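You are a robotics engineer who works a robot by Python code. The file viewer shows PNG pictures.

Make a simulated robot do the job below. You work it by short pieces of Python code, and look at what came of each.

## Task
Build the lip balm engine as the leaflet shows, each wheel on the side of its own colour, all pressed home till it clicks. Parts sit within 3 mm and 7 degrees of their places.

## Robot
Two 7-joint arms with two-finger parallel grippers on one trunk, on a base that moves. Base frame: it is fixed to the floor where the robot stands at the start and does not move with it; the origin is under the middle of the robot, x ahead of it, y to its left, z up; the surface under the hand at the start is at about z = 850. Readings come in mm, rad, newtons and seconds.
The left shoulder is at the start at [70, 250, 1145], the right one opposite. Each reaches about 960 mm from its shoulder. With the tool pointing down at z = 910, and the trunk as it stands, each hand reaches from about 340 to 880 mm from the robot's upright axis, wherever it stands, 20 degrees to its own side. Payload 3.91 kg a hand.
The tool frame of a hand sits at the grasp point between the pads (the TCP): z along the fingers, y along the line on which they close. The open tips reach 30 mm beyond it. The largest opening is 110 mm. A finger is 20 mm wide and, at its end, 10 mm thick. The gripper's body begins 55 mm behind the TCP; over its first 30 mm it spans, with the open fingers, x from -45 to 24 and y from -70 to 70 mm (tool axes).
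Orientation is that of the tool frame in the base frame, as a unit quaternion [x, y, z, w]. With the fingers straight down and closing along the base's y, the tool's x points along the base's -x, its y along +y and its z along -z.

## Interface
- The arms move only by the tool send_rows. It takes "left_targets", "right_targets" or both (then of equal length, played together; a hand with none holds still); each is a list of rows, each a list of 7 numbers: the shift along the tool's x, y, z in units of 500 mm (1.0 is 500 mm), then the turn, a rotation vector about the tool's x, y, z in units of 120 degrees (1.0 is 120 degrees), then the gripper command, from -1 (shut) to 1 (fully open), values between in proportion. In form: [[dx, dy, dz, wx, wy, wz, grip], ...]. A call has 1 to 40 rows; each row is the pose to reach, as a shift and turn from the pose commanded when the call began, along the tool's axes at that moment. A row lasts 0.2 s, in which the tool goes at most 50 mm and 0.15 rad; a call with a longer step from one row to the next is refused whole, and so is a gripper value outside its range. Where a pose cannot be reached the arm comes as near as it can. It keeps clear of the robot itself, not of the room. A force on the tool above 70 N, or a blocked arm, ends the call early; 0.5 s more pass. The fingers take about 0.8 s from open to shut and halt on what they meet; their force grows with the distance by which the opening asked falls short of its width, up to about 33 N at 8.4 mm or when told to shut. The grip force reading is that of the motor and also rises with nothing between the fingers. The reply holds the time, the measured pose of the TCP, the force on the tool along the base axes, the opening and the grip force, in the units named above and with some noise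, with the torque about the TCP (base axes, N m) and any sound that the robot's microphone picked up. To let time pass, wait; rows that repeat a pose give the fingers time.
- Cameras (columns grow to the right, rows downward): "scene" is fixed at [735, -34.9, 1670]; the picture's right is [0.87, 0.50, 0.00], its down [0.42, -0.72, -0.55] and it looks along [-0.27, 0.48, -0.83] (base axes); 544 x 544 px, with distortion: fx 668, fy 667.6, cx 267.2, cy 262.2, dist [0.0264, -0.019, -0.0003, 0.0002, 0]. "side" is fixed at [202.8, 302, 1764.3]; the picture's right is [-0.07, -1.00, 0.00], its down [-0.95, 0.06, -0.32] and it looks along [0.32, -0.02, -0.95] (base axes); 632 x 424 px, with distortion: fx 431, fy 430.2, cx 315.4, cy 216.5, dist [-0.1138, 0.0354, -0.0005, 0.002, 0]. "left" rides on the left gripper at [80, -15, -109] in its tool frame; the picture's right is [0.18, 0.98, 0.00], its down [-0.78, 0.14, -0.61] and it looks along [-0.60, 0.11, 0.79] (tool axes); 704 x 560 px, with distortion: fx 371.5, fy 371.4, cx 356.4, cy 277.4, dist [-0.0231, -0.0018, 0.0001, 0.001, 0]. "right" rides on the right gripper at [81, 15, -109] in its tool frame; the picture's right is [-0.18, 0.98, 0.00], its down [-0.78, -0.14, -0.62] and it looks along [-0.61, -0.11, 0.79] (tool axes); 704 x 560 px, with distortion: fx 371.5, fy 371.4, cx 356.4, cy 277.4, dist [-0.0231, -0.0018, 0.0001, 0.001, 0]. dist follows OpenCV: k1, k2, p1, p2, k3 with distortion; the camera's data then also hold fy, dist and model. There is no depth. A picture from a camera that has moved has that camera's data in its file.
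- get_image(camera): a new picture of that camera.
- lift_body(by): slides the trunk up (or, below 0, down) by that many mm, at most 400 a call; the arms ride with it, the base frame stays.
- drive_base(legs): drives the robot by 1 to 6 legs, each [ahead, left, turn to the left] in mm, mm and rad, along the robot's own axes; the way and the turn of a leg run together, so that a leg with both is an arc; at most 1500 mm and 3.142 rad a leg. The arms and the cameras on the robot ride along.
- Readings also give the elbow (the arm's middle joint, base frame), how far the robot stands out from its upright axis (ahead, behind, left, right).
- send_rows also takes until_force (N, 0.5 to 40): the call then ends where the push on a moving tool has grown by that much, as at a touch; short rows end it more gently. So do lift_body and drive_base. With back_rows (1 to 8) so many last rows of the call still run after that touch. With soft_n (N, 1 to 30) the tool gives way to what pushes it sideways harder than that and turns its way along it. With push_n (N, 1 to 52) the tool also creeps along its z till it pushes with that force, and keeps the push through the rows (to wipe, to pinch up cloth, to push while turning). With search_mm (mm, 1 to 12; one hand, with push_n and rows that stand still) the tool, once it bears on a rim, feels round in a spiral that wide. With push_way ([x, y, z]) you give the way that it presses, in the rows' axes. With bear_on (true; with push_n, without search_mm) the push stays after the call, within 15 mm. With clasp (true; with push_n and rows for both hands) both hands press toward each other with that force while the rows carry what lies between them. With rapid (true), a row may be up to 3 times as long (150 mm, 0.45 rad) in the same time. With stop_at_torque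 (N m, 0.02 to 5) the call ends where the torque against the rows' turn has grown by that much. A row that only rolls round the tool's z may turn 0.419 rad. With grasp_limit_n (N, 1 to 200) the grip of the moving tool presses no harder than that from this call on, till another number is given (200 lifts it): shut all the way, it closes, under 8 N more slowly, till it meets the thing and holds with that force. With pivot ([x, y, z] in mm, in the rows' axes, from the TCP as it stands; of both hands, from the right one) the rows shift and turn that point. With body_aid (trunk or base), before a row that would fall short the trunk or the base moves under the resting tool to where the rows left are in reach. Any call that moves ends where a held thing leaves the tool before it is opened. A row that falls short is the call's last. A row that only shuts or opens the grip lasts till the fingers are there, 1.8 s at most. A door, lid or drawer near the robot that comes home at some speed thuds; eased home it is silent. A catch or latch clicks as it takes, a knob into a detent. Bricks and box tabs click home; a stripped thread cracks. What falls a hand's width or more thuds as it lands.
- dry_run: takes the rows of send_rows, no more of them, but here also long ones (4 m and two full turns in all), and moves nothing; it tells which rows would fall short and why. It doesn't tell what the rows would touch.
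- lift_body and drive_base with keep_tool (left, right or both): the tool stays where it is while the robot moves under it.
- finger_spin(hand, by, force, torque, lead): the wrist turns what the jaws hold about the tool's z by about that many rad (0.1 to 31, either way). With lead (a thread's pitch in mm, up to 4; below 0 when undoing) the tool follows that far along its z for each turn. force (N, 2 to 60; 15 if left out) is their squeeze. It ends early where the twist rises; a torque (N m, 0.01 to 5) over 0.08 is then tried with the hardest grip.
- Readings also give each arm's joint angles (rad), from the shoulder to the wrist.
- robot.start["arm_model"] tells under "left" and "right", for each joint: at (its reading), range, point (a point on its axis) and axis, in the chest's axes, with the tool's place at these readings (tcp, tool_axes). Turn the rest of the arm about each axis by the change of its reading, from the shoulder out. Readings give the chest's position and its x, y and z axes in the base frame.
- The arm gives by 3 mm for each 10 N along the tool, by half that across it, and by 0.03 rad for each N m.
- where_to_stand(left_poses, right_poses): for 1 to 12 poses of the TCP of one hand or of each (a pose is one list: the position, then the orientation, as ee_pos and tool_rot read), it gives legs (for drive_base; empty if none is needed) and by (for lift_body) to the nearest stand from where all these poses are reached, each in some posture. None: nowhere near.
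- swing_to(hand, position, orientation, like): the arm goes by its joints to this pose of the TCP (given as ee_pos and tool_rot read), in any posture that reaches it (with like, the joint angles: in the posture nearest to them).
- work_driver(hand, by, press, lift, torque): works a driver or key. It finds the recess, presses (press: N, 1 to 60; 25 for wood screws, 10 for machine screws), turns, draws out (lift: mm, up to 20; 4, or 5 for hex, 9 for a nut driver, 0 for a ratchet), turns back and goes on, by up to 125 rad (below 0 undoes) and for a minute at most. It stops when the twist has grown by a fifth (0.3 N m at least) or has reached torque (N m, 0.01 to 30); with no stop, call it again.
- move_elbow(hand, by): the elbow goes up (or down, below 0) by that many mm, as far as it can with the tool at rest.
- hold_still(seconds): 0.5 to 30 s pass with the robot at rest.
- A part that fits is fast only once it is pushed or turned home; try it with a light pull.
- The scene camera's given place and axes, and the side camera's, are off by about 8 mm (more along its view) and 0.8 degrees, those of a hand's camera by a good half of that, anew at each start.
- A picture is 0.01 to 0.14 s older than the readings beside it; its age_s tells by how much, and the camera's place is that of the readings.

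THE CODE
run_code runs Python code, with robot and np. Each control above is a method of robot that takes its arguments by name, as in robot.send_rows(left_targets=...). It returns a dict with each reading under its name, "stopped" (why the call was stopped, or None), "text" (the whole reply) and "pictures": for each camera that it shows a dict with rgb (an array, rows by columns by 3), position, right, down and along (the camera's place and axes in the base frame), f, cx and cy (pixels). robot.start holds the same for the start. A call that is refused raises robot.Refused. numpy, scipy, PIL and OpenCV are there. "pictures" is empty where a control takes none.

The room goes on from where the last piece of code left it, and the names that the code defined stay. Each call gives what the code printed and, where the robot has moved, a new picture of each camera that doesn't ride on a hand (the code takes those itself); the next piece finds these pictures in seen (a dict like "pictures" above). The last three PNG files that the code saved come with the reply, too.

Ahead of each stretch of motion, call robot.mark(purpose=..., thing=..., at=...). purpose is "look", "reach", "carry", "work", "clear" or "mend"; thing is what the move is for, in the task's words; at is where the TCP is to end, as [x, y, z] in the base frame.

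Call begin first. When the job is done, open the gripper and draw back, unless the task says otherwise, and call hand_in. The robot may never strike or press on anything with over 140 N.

Request:
begin()

```text
The code runs in /workdir/runs/start0.
t: 0.0
left_ee_pos: [411.9, 541.8, 1148.2]
left_tool_rot: [0.001, 1.0, 0.0, -0.001]
left_ft_force: [-0.7, 0.3, -0.2]
left_wrist_torque: [0.01, 0.02, 0.01]
left_width: 109.8
left_grasp_force: 0.0
left_joint angles: [0.066, 1.682, 0.38, 1.88, 1.826, -1.955, 0.377]
left_elbow: [84.6, 645.5, 1196.4]
right_ee_pos: [494.2, 81.5, 1214.4]
right_tool_rot: [0.0, 1.0, 0.0, 0.0]
right_ft_force: [0.7, -0.4, 0.6]
right_wrist_torque: [0.0, -0.02, 0.01]
right_width: 109.9
right_grasp_force: 0.1
right_joint angles: [1.852, 0.073, -1.215, 1.487, -1.304, 1.955, -1.625]
right_elbow: [456.3, -257.4, 1262.6]
trunk travel left (down, up): [-580.0, 360.0]
robot x, y, heading: [-2.7, 0.7, 0.002]
stands out: [543.0, 290.0, 720.0, 330.0]
chest position: [2.2, 2.6, 1145.2]
chest axes: [[1.0, 0.0, -0.0032], [0.0, 1.0, -0.0022], [0.0032, 0.0022, 1.0]]
at 0 s; pictures: scene, side
```

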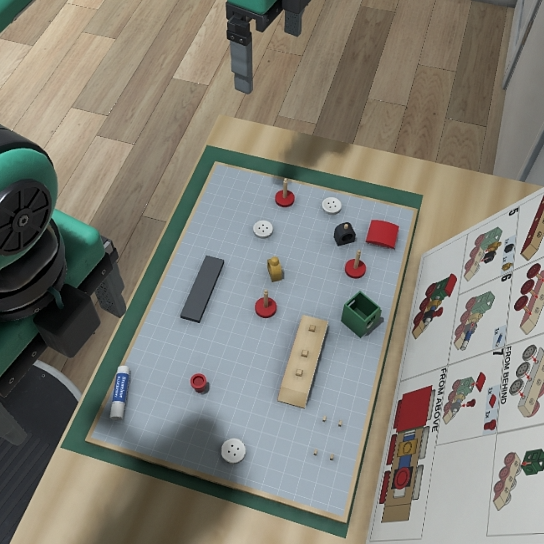

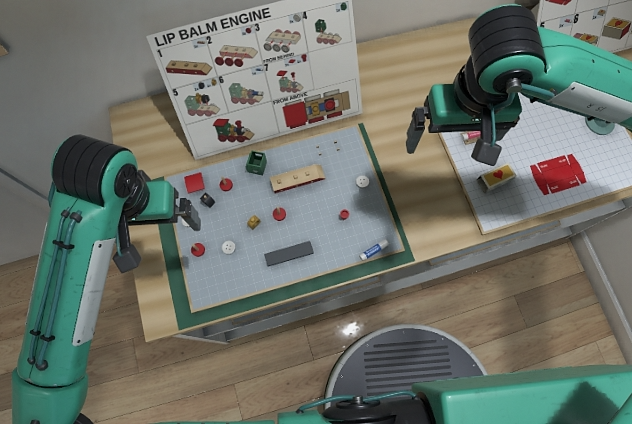

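```python
import cv2, numpy as np
from PIL import Image
print(robot.start.keys())
P={}
for c in ['scene','side','left','right']:
    r=robot.get_image(camera=c)
    P[c]=r['pictures'][c]
    print(c,{k:v for k,v in P[c].items() if k!='rgb'})
    Image.fromarray(P[c]['rgb']).save(f'{c}0.png')
def crop(img,x0,y0,x1,y1,s,name):
    a=img[y0:y1,x0:x1]
    a=cv2.resize(a,None,fx=s,fy=s,interpolation=cv2.INTER_CUBIC)
    Image.fromarray(a).save(name)
crop(P['side']['rgb'],135,0,375,170,5,'a.png')
print(robot.start['arm_model'])
print(r['text'])
```

```text
dict_keys(['stopped', 'text', 't', 'left_ee_pos', 'left_tool_rot', 'left_ft_force', 'left_wrist_torque', 'left_width', 'left_grasp_force', 'left_joint angles', 'left_elbow', 'right_ee_pos', 'right_tool_rot', 'right_ft_force', 'right_wrist_torque', 'right_width', 'right_grasp_force', 'right_joint angles', 'right_elbow', 'trunk travel left (down, up)', 'robot x, y, heading', 'stands out', 'chest position', 'chest axes', 'pictures', 'arm_model'])
scene {'position': array([ 735. ,  -34.9, 1670. ]), 'right': array([0.8673, 0.4978, 0.    ]), 'down': array([ 0.4155, -0.7238, -0.5509]), 'along': array([-0.2743,  0.4778, -0.8346]), 'f': 668.0, 'cx': 267.2, 'cy': 262.2, 'fy': 667.6, 'dist': array([ 0.0264, -0.019 , -0.0003,  0.0002,  0.    ]), 'model': 'radial', 'age_s': 0.042}
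side {'position': array([ 202.8,  302. , 1764.3]), 'right': array([-0.0663, -0.9978,  0.    ]), 'down': array([-0.9465,  0.0629, -0.3164]), 'along': array([ 0.3157, -0.021 , -0.9486]), 'f': 431.0, 'cx': 315.4, 'cy': 216.5, 'fy': 430.2, 'dist': array([-0.1138,  0.0354, -0.0005,  0.002 ,  0.    ]), 'model': 'radial', 'age_s': 0.021}
left {'position': array([ 333.6,  526.5, 1259.4]), 'right': array([-1.787e-01,  9.839e-01,  2.000e-04]), 'down': array([0.7764, 0.1408, 0.6143]), 'along': array([ 0.6044,  0.1099, -0.789 ]), 'f': 371.5, 'cx': 356.4, 'cy': 277.4, 'fy': 371.4, 'dist': array([-0.0231, -0.0018,  0.0001,  0.001 ,  0.    ]), 'model': 'radial', 'age_s': 0.023}
right {'position': array([ 414.8,   95.5, 1326. ]), 'right': array([ 0.1767,  0.9842, -0.0021]), 'down': array([ 0.7768, -0.1382,  0.6145]), 'along': array([ 0.6045, -0.1102, -0.7889]), 'f': 371.5, 'cx': 356.4, 'cy': 277.4, 'fy': 371.4, 'dist': array([-0.0231, -0.0018,  0.0001,  0.001 ,  0.    ]), 'model': 'radial', 'age_s': 0.034}
{'left': {'at': [0.06597, 1.6825, 0.38066, 1.88042, 1.82631, -1.95407, 0.37717], 'range': [[-1.15192, 2.96706], [-0.40143, 2.56563], [-2.56563, 2.56563], [0.03491, 2.51327], [-2.86234, 2.86234], [-2.00713, 2.00713], [-3.00197, 3.00197]], 'point': [[66.4, 171.9, 0.9], [66.4, 247.5, 1.1], [65.4, 366.7, 14.7], [81.3, 644.1, 55.1], [188.5, 622.1, 104.6], [404.9, 535.8, 199.5], [405.2, 536.0, 144.5]], 'axis': [[0.0, -1.0, -0.0022], [0.9976, -0.0001, 0.0691], [0.0077, -0.9935, -0.1134], [0.4344, 0.1055, -0.8945], [-0.8602, 0.3432, -0.3772], [-0.3683, -0.9297, -0.0059], [-0.0055, -0.0042, 1.0]], 'slides': [False, False, False, False, False, False, False], 'tcp': [406.0, 536.6, 9.5], 'tool_axes': [[-1.0, -0.0001, -0.0055], [-0.0001, 1.0, 0.0042], [0.0055, 0.0042, -1.0]]}, 'right': {'at': [1.85249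, 0.07295, -1.2144, 1.48702, -1.30359, 1.95529, -1.62455], 'range': [[-1.15192, 2.96706], [-0.40143, 2.56563], [-2.56563, 2.56563], [0.03491, 2.51327], [-2.86234, 2.86234], [-2.00713, 2.00713], [-3.00197, 3.00197]], 'point': [[66.4, -176.9, 0.2], [66.4, -252.5, 0.0], [181.2, -261.3, 33.6], [448.6, -263.2, 119.2], [473.4, -156.8, 168.9], [485.3, 75.8, 264.1], [485.6, 76.0, 209.1]], 'axis': [[0.0, -1.0, -0.0022], [0.281, 0.0021, -0.9597], [0.9572, -0.0734, 0.2801], [-0.2877, -0.35, 0.8915], [0.0476, 0.9245, 0.3783], [-0.9986, 0.0535, -0.0051], [0.0053, 0.0032, -1.0]], 'slides': [False, False, False, False, False, False, False], 'tcp': [486.4, 76.4, 74.1], 'tool_axes': [[-1.0, -0.0003, -0.0053], [-0.0003, 1.0, 0.0032], [0.0053, 0.0032, -1.0]]}}
taken
at 0 s; pictures: left0.png, right0.png, a.png
```

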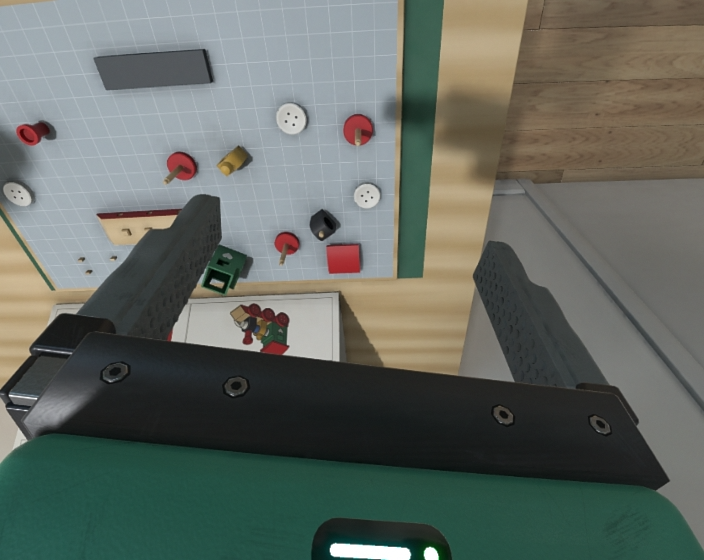

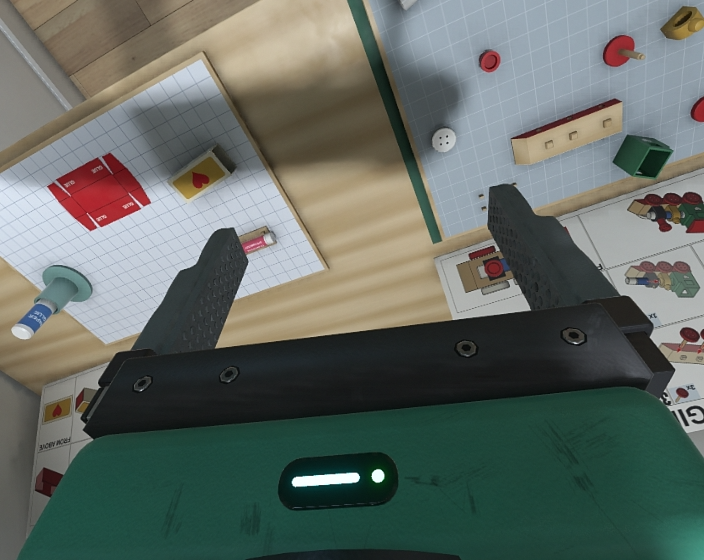

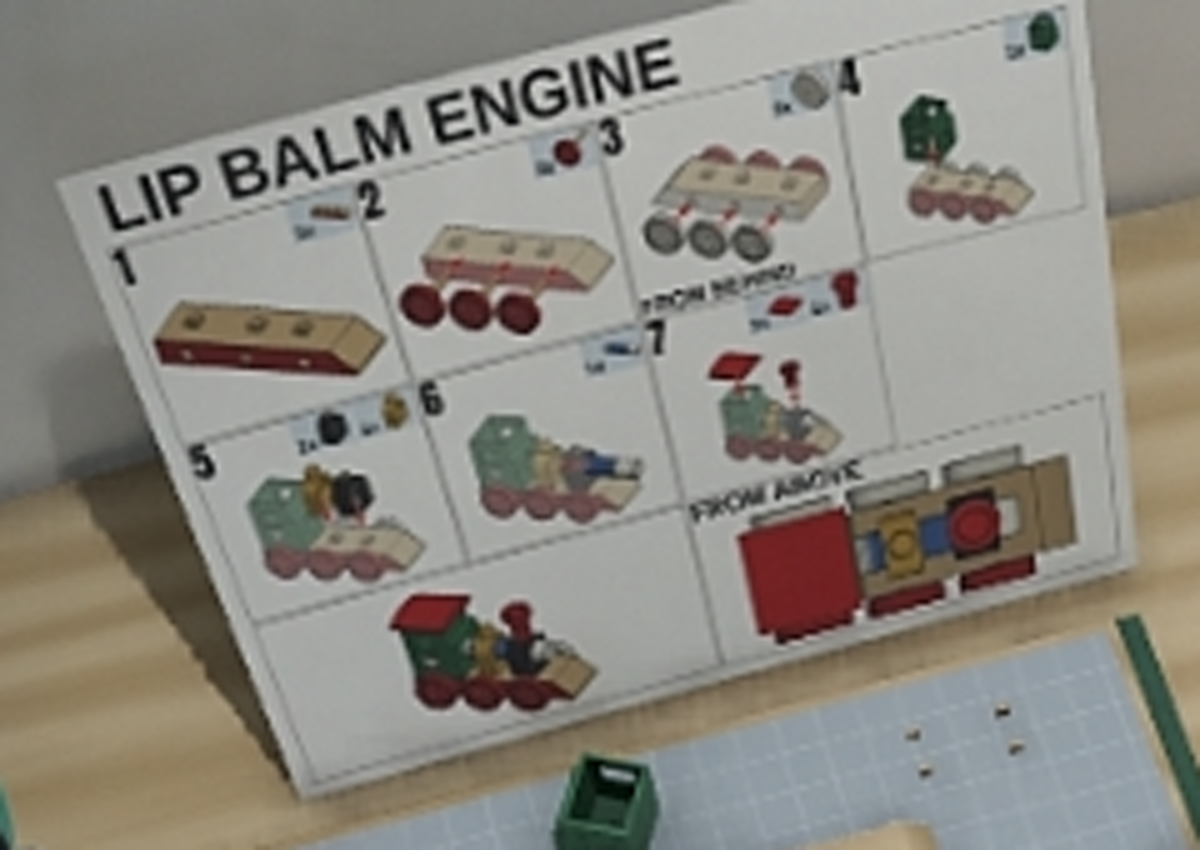

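```python
def grab(c,n=4):
    ims=[]
    for i in range(n):
        p=robot.get_image(camera=c)['pictures'][c]
        ims.append(p['rgb'].astype(np.float32))
    p=dict(p); p['rgb']=np.clip(np.mean(ims,0)+.5,0,255).astype(np.uint8)
    return p
import time
t=time.time()
for c in ['scene','side','left','right']:
    P[c]=grab(c,6)
print(time.time()-t)
P0=dict(P)
crop(P['scene']['rgb'],360,180,544,544,4,'a.png')
crop(P['scene']['rgb'],230,160,420,350,6,'b.png')
crop(P['scene']['rgb'],90,240,370,480,4.5,'c.png')
```

```text
19.318275451660156
at 0 s; pictures: a.png, b.png, c.png
```

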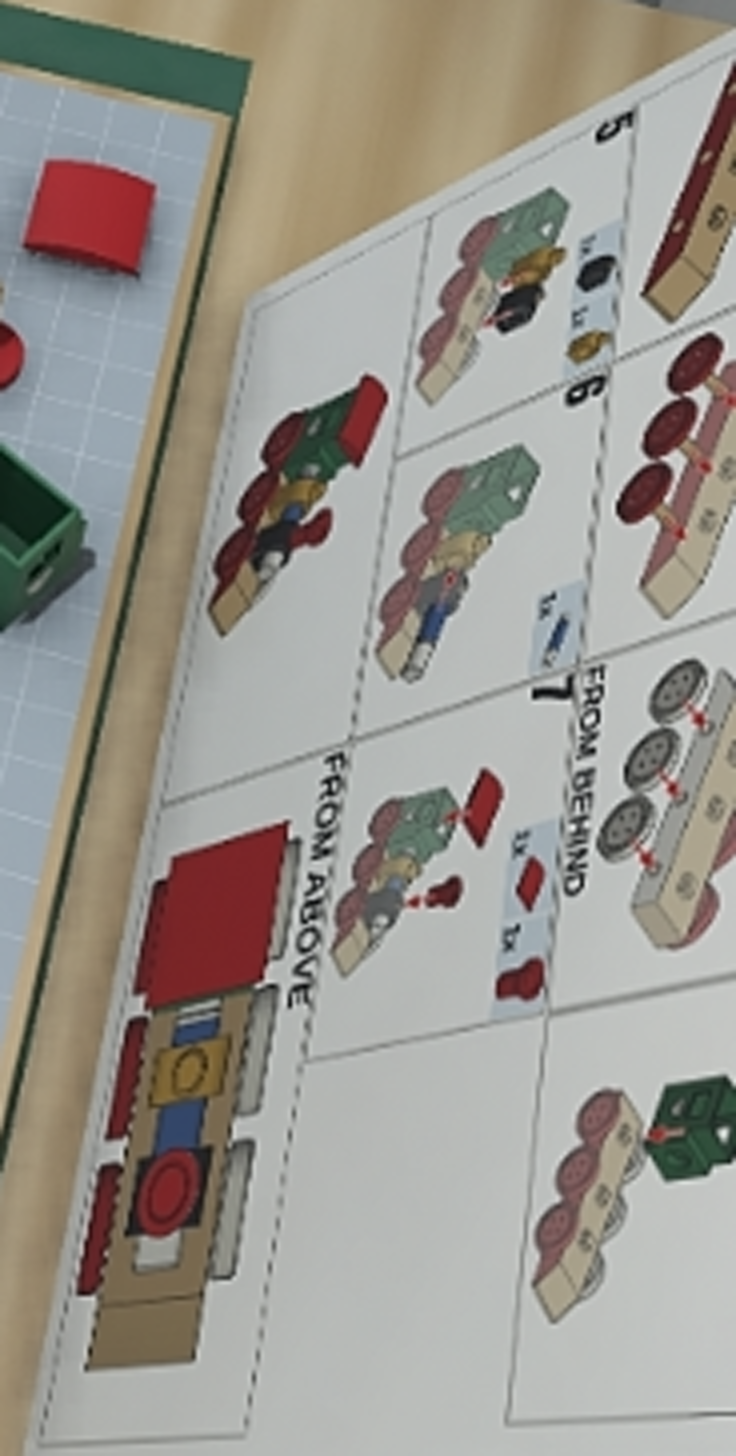

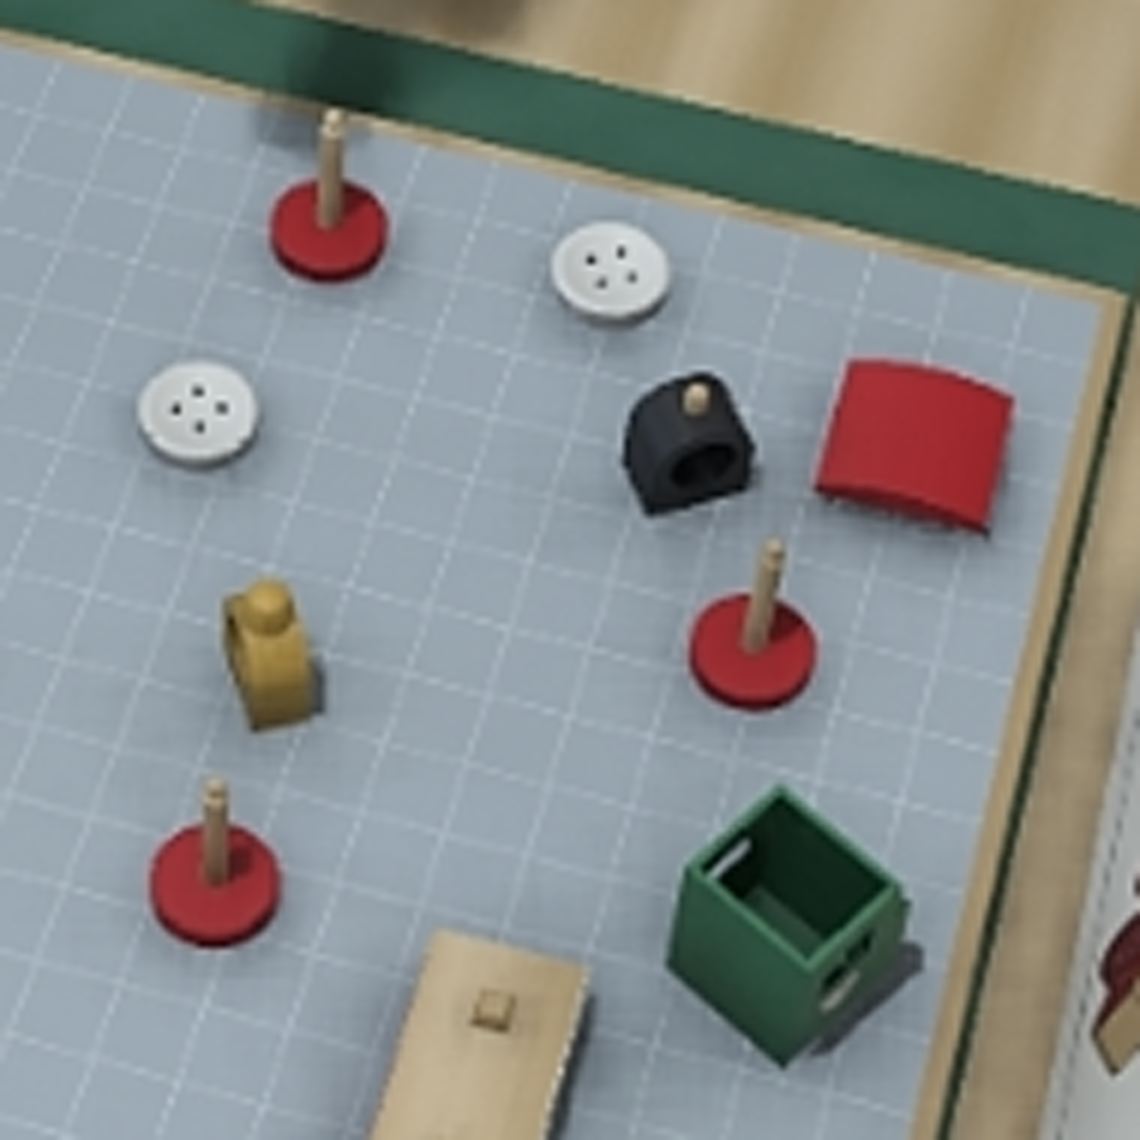

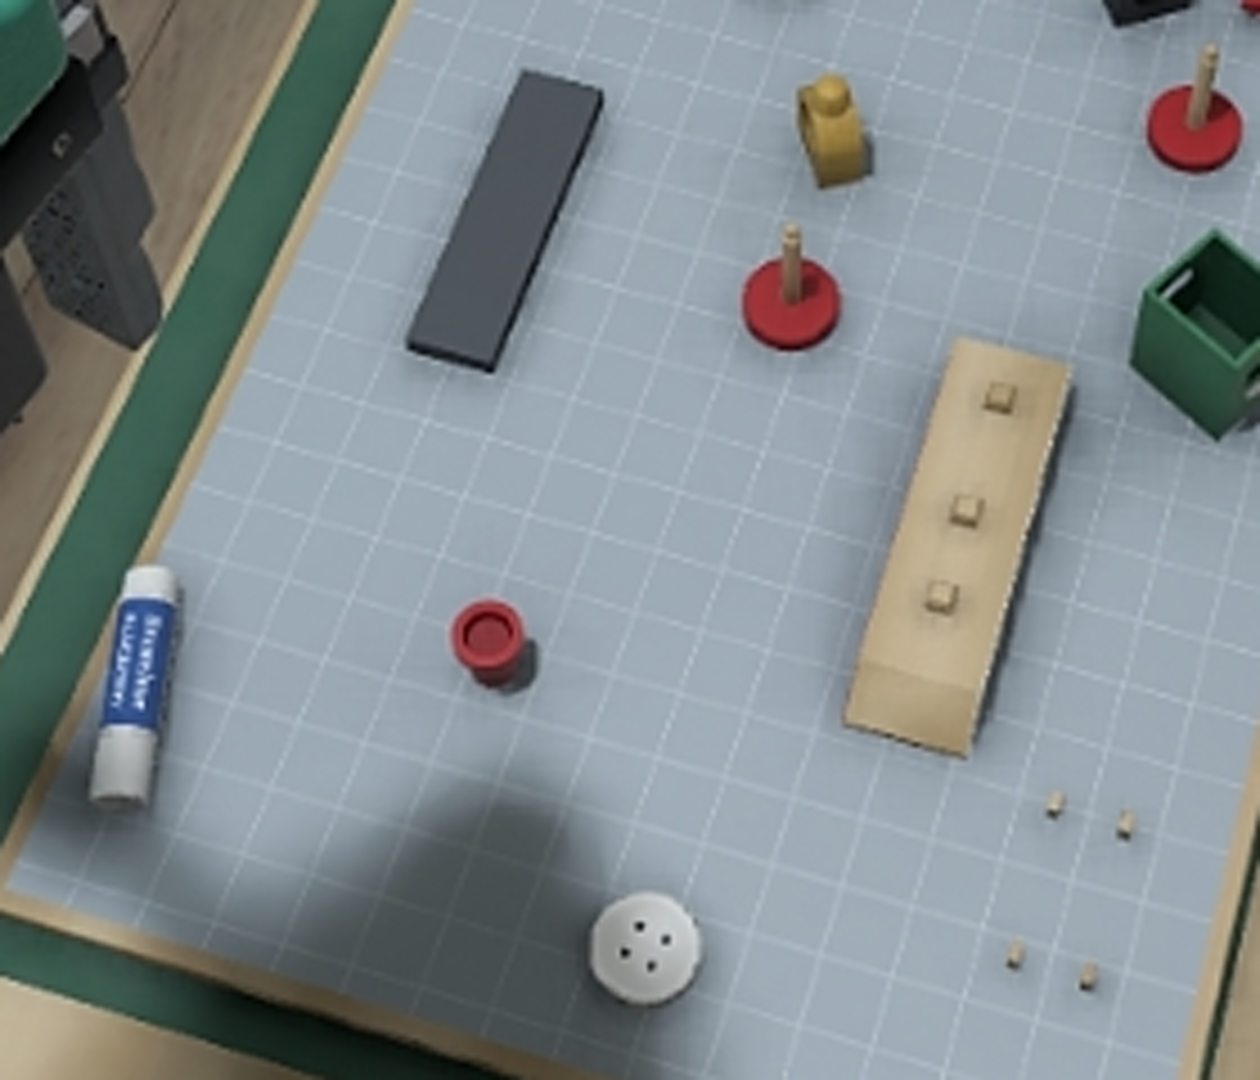

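```python
crop(P['left']['rgb'],0,30,250,300,5,'a.png')
crop(P['left']['rgb'],190,90,400,370,5,'b.png')
crop(P['right']['rgb'],420,0,704,240,5,'c.png')
```

```text
at 0 s; pictures: a.png, b.png, c.png
```

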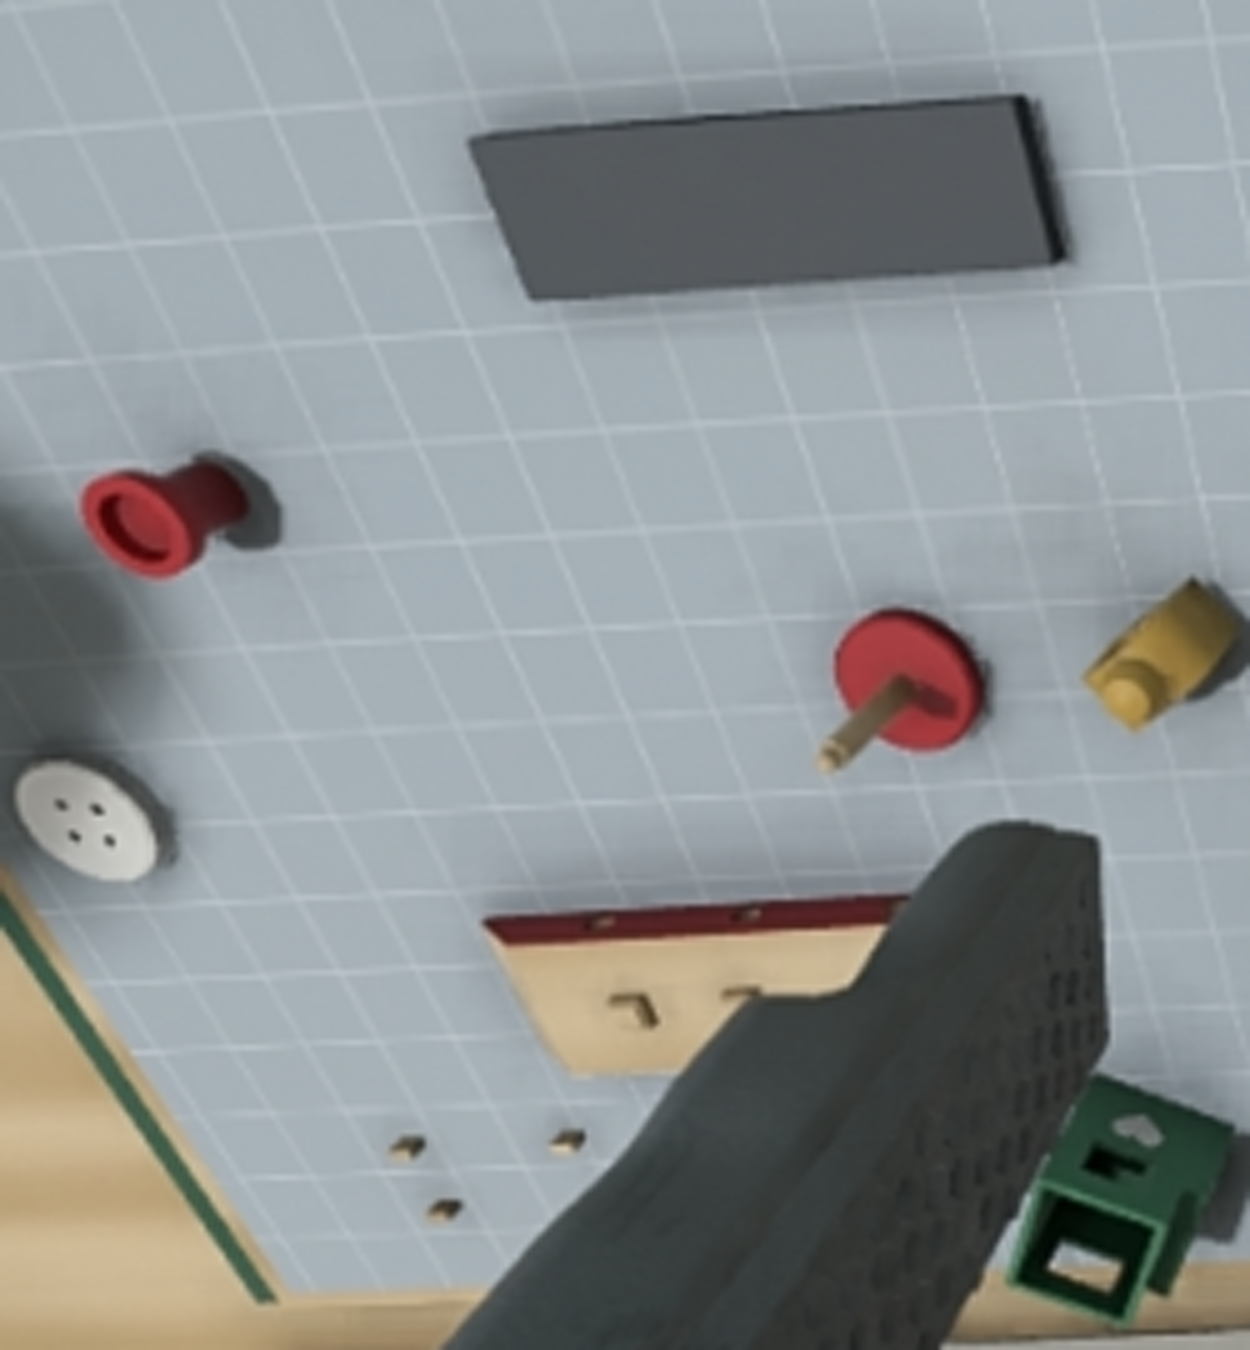

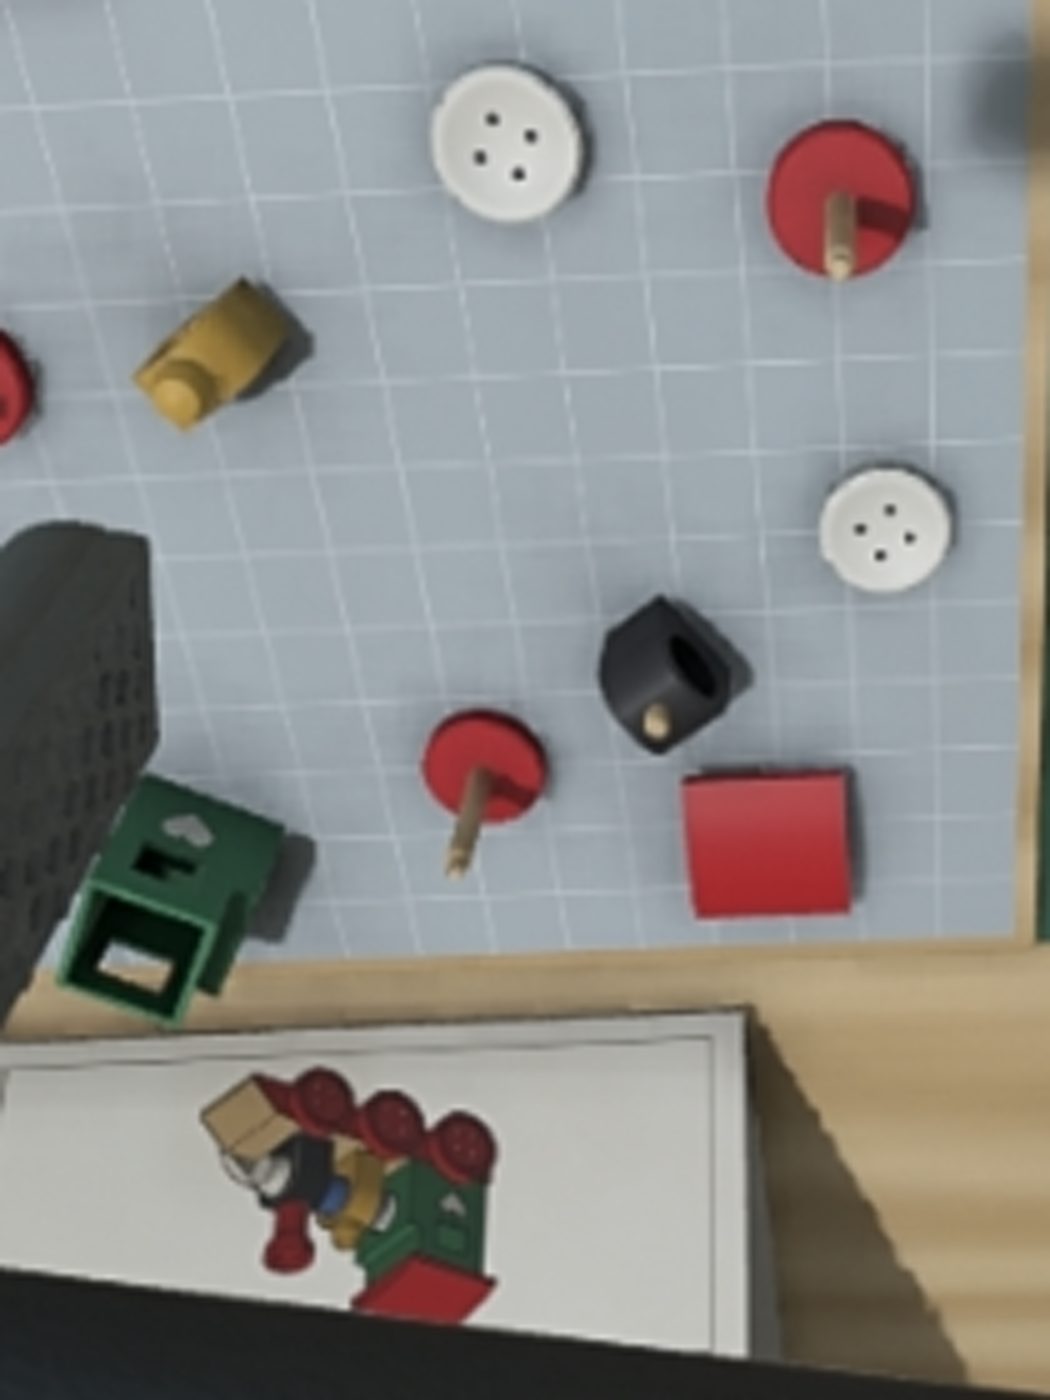

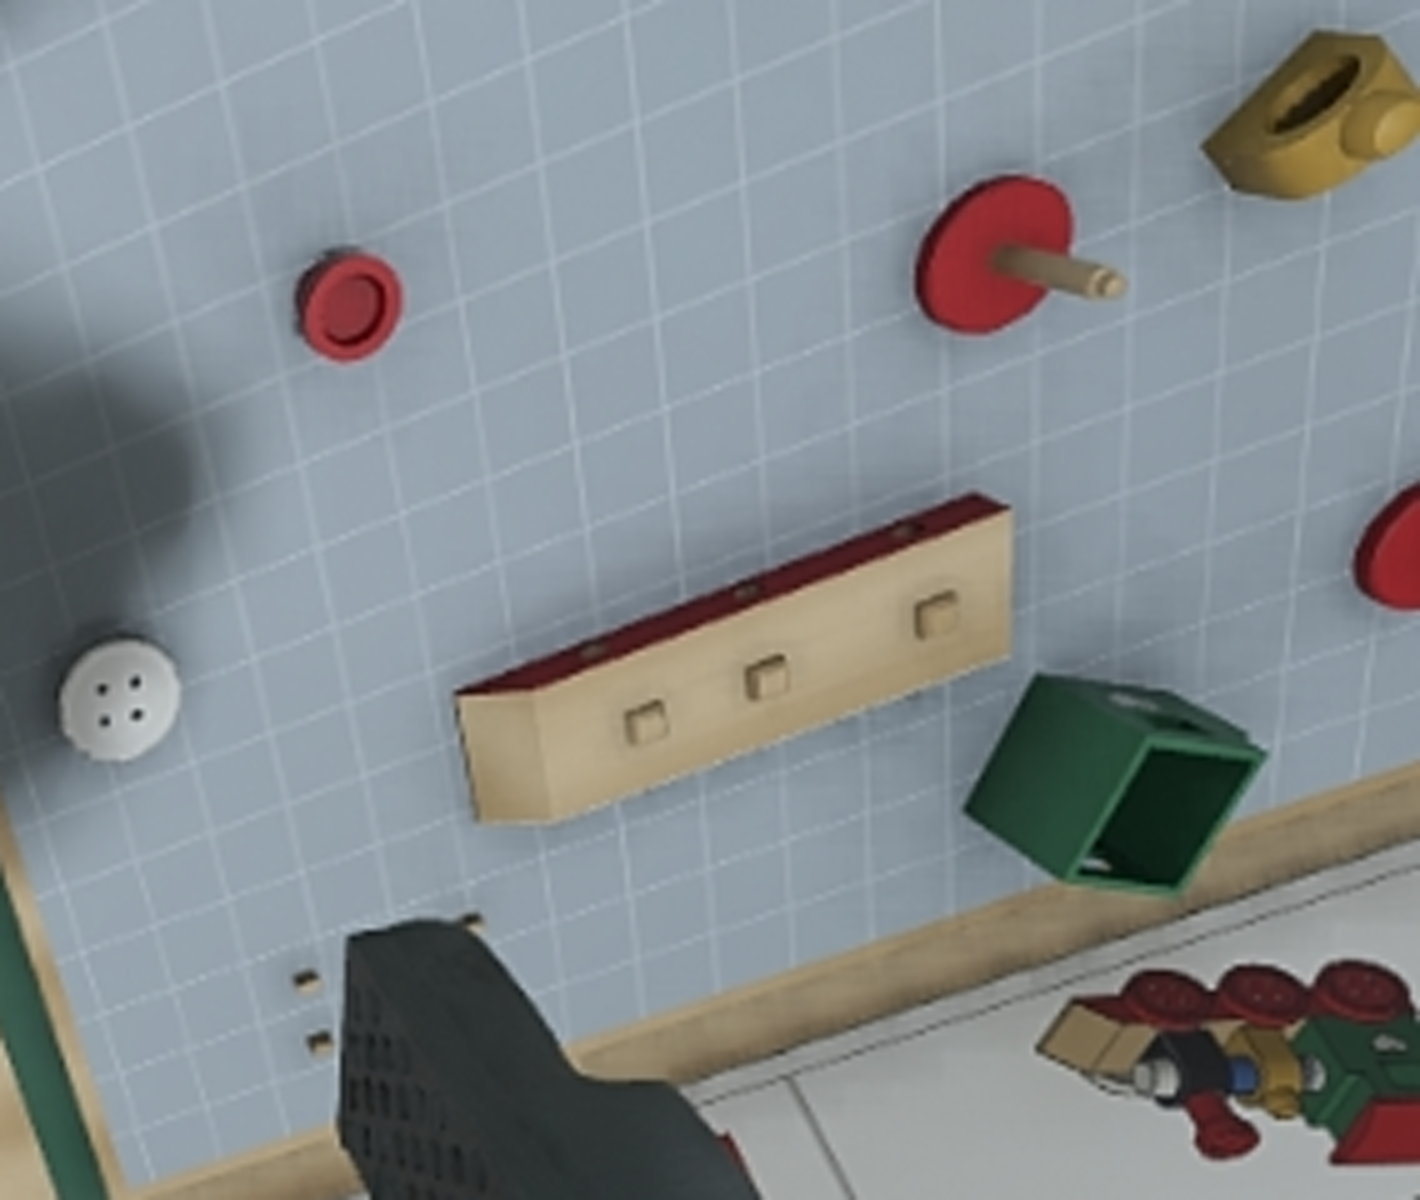

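```python
crop(P['side']['rgb'],170,130,410,290,6,'a.png')
crop(P['right']['rgb'][::-1,::-1].copy(),0,120,280,400,5,'b.png')
crop(P['right']['rgb'],500,80,690,190,8,'c.png')
```

```text
at 0 s; pictures: a.png, b.png, c.png
```

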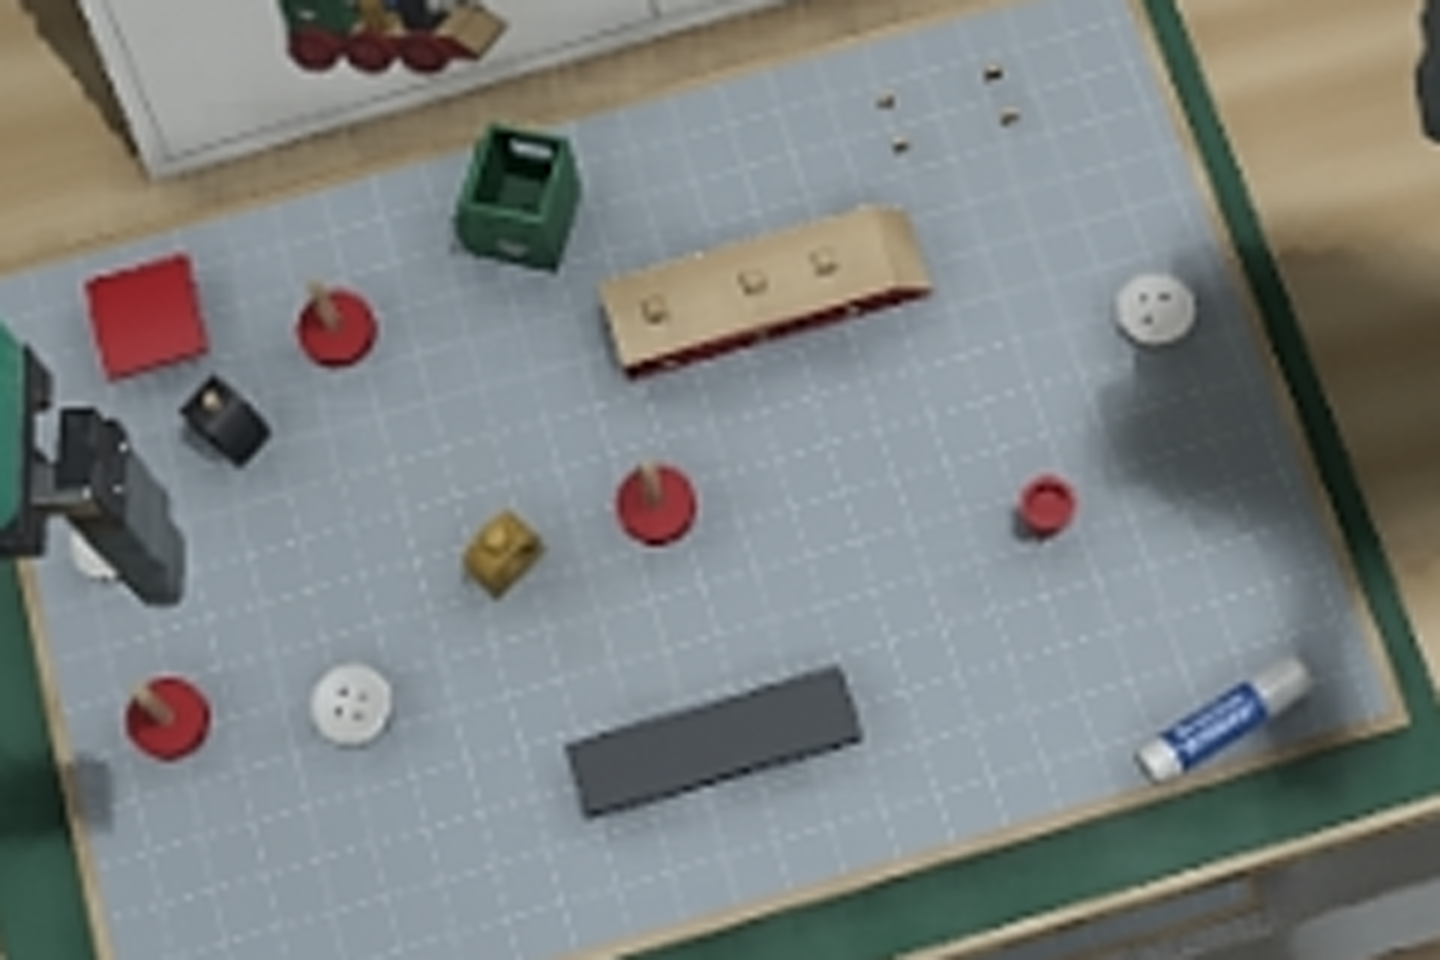

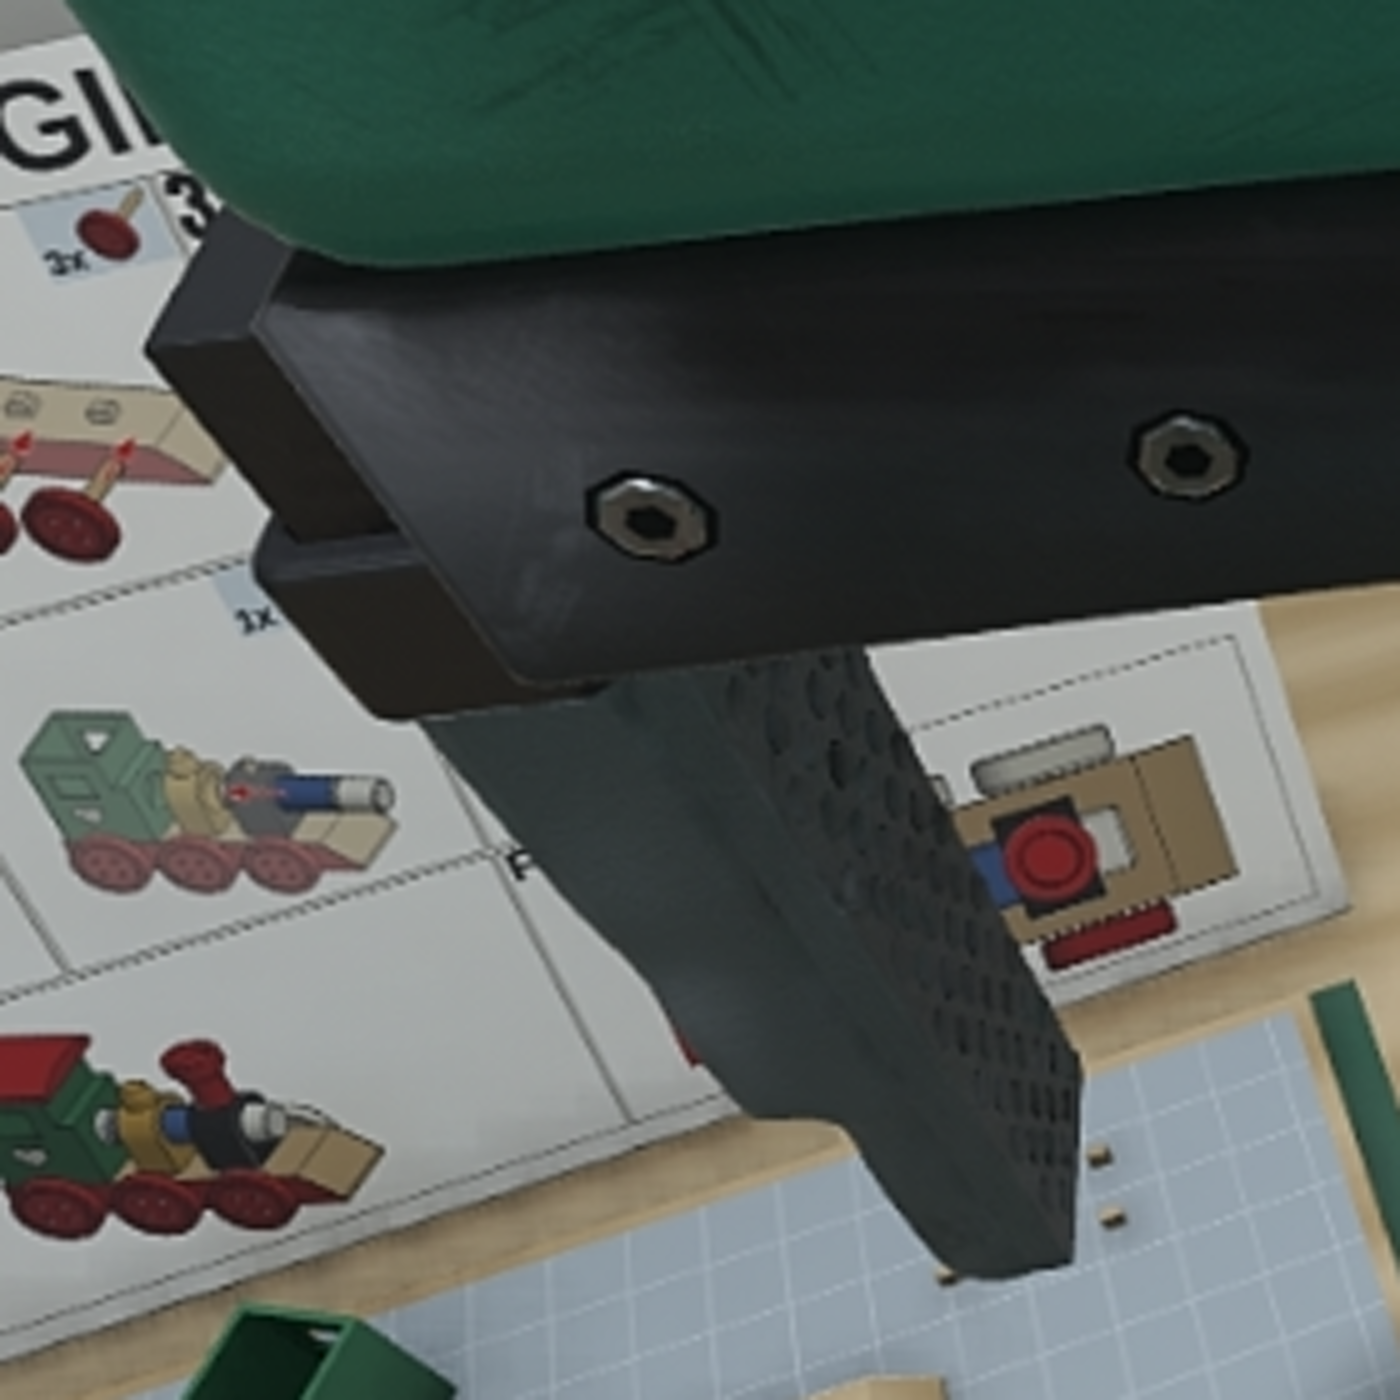

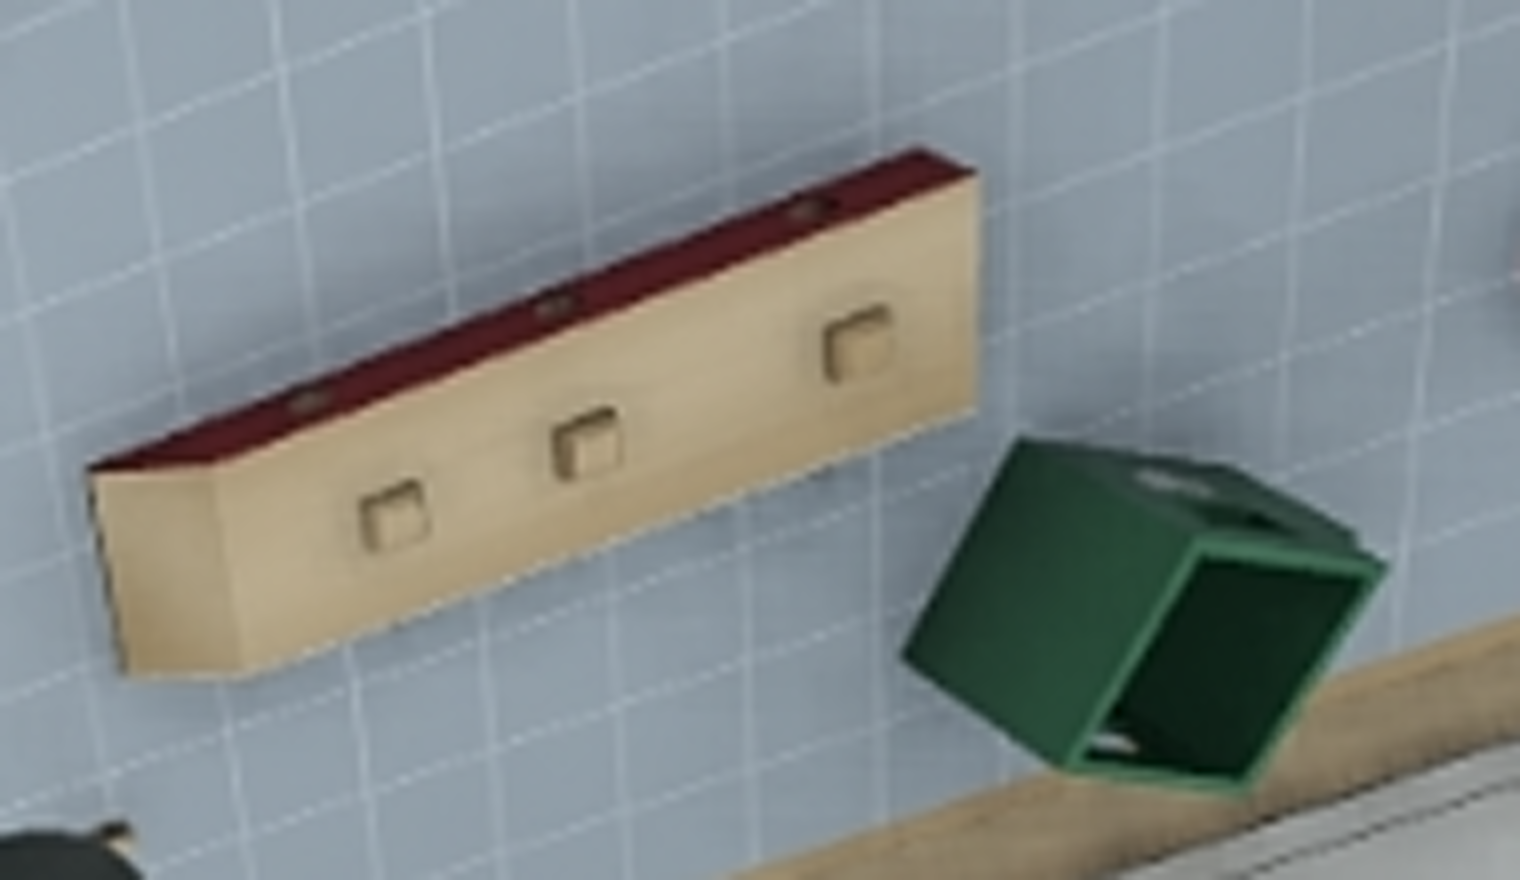

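```python
from scipy.spatial.transform import Rotation as Rot
from scipy.optimize import least_squares
np.set_printoptions(precision=2,suppress=True,linewidth=150)
def K(p): return np.array([[p['f'],0,p['cx']],[0,p['fy'],p['cy']],[0,0,1.]])
def camR(p):
    M=np.stack([p['right'],p['down'],p['along']],1)
    u,_,vt=np.linalg.svd(M); return u@vt
def proj(p,X,R=None,t=None):
    R=camR(p) if R is None else R; t=p['position'] if t is None else t
    X=np.asarray(X,float); Y=(X.reshape(-1,3)-t)@R
    x=Y[:,0]/Y[:,2]; y=Y[:,1]/Y[:,2]; k1,k2,p1,p2,k3=p['dist']; r2=np.minimum(x*x+y*y,3.0)
    d=1+k1*r2+k2*r2**2+k3*r2**3
    xd=x*d+2*p1*x*y+p2*(r2+2*x*x); yd=y*d+p1*(r2+2*y*y)+2*p2*x*y
    uv=np.stack([p['f']*xd+p['cx'],p['fy']*yd+p['cy']],1)
    uv[Y[:,2]<5]=-9999
    return uv.reshape(X.shape[:-1]+(2,))
def ray(p,uv):
    uv=np.asarray(uv,float).reshape(-1,1,2)
    n=cv2.undistortPointsIter(uv,K(p),np.asarray(p['dist'],float),None,None,(3,50,1e-9)).reshape(-1,2)
    d=np.c_[n,np.ones(len(n))]@camR(p).T
    return d/np.linalg.norm(d,axis=1)[:,None]
def onz(p,uv,z):
    d=ray(p,uv); s=(z-p['position'][2])/d[:,2]
    return (p['position']+d*s[:,None]).squeeze()
def tri(obs):
    A=np.zeros((3,3));b=np.zeros(3)
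    for p,uv in obs:
        d=ray(p,uv)[0]; M=np.eye(3)-np.outer(d,d); A+=M;b+=M@p['position']
    X=np.linalg.solve(A,b)
    f=lambda X:np.concatenate([proj(p,X)-np.array(uv) for p,uv in obs])
    s=least_squares(f,X)
    return s.x,s.fun
def ortho(p,x0,x1,y0,y1,z,s=2):
    # rows: x decreasing ; cols: y decreasing
    xs=np.arange(x1,x0,-1/s); ys=np.arange(y1,y0,-1/s)
    X,Y=np.meshgrid(xs,ys,indexing='ij')
    uv=proj(p,np.stack([X,Y,np.full_like(X,z)],-1)).astype(np.float32)
    return cv2.remap(p['rgb'],uv[...,0],uv[...,1],cv2.INTER_CUBIC)
try:
    ray(P['scene'],[1,1])
except Exception as e:
    print(e)
    def ray(p,uv):
        uv=np.asarray(uv,float).reshape(-1,2)
        xd=(uv[:,0]-p['cx'])/p['f']; yd=(uv[:,1]-p['cy'])/p['fy']; x=xd.copy();y=yd.copy();k1,k2,p1,p2,k3=p['dist']
        for i in range(30):
            r2=x*x+y*y; d=1+k1*r2+k2*r2**2+k3*r2**3
            x,y=(xd-2*p1*x*y-p2*(r2+2*x*x))/d,(yd-p1*(r2+2*y*y)-2*p2*x*y)/d
        d=np.c_[x,y,np.ones(len(x))]@camR(p).T
        return d/np.linalg.norm(d,axis=1)[:,None]
print(tri([(P['scene'],(233,450.5)),(P['left'],(17,194)),(P['right'],(443.5,140)),(P['side'],(362,181))]))
print(tri([(P['scene'],(262.7,228)),(P['left'],(290.7,119)),(P['side'],(228,247))]))
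ims=[ortho(P[c],350,780,100,640,850,1.3) for c in ['scene','side','left','right']]
Image.fromarray(np.vstack([np.hstack(ims[:2]),np.hstack(ims[2:])])).save('a.png')
```

```text
(array([576.76, 171.53, 869.02]), array([ 5.75, -1.74, -2.08, -4.46, -1.2 ,  1.38,  0.16,  0.56]))
(array([442.99, 477.5 , 871.09]), array([ 5.74, -0.86, -2.47, -3.05, -1.54,  0.32]))
at 0 s; pictures: a.png
```

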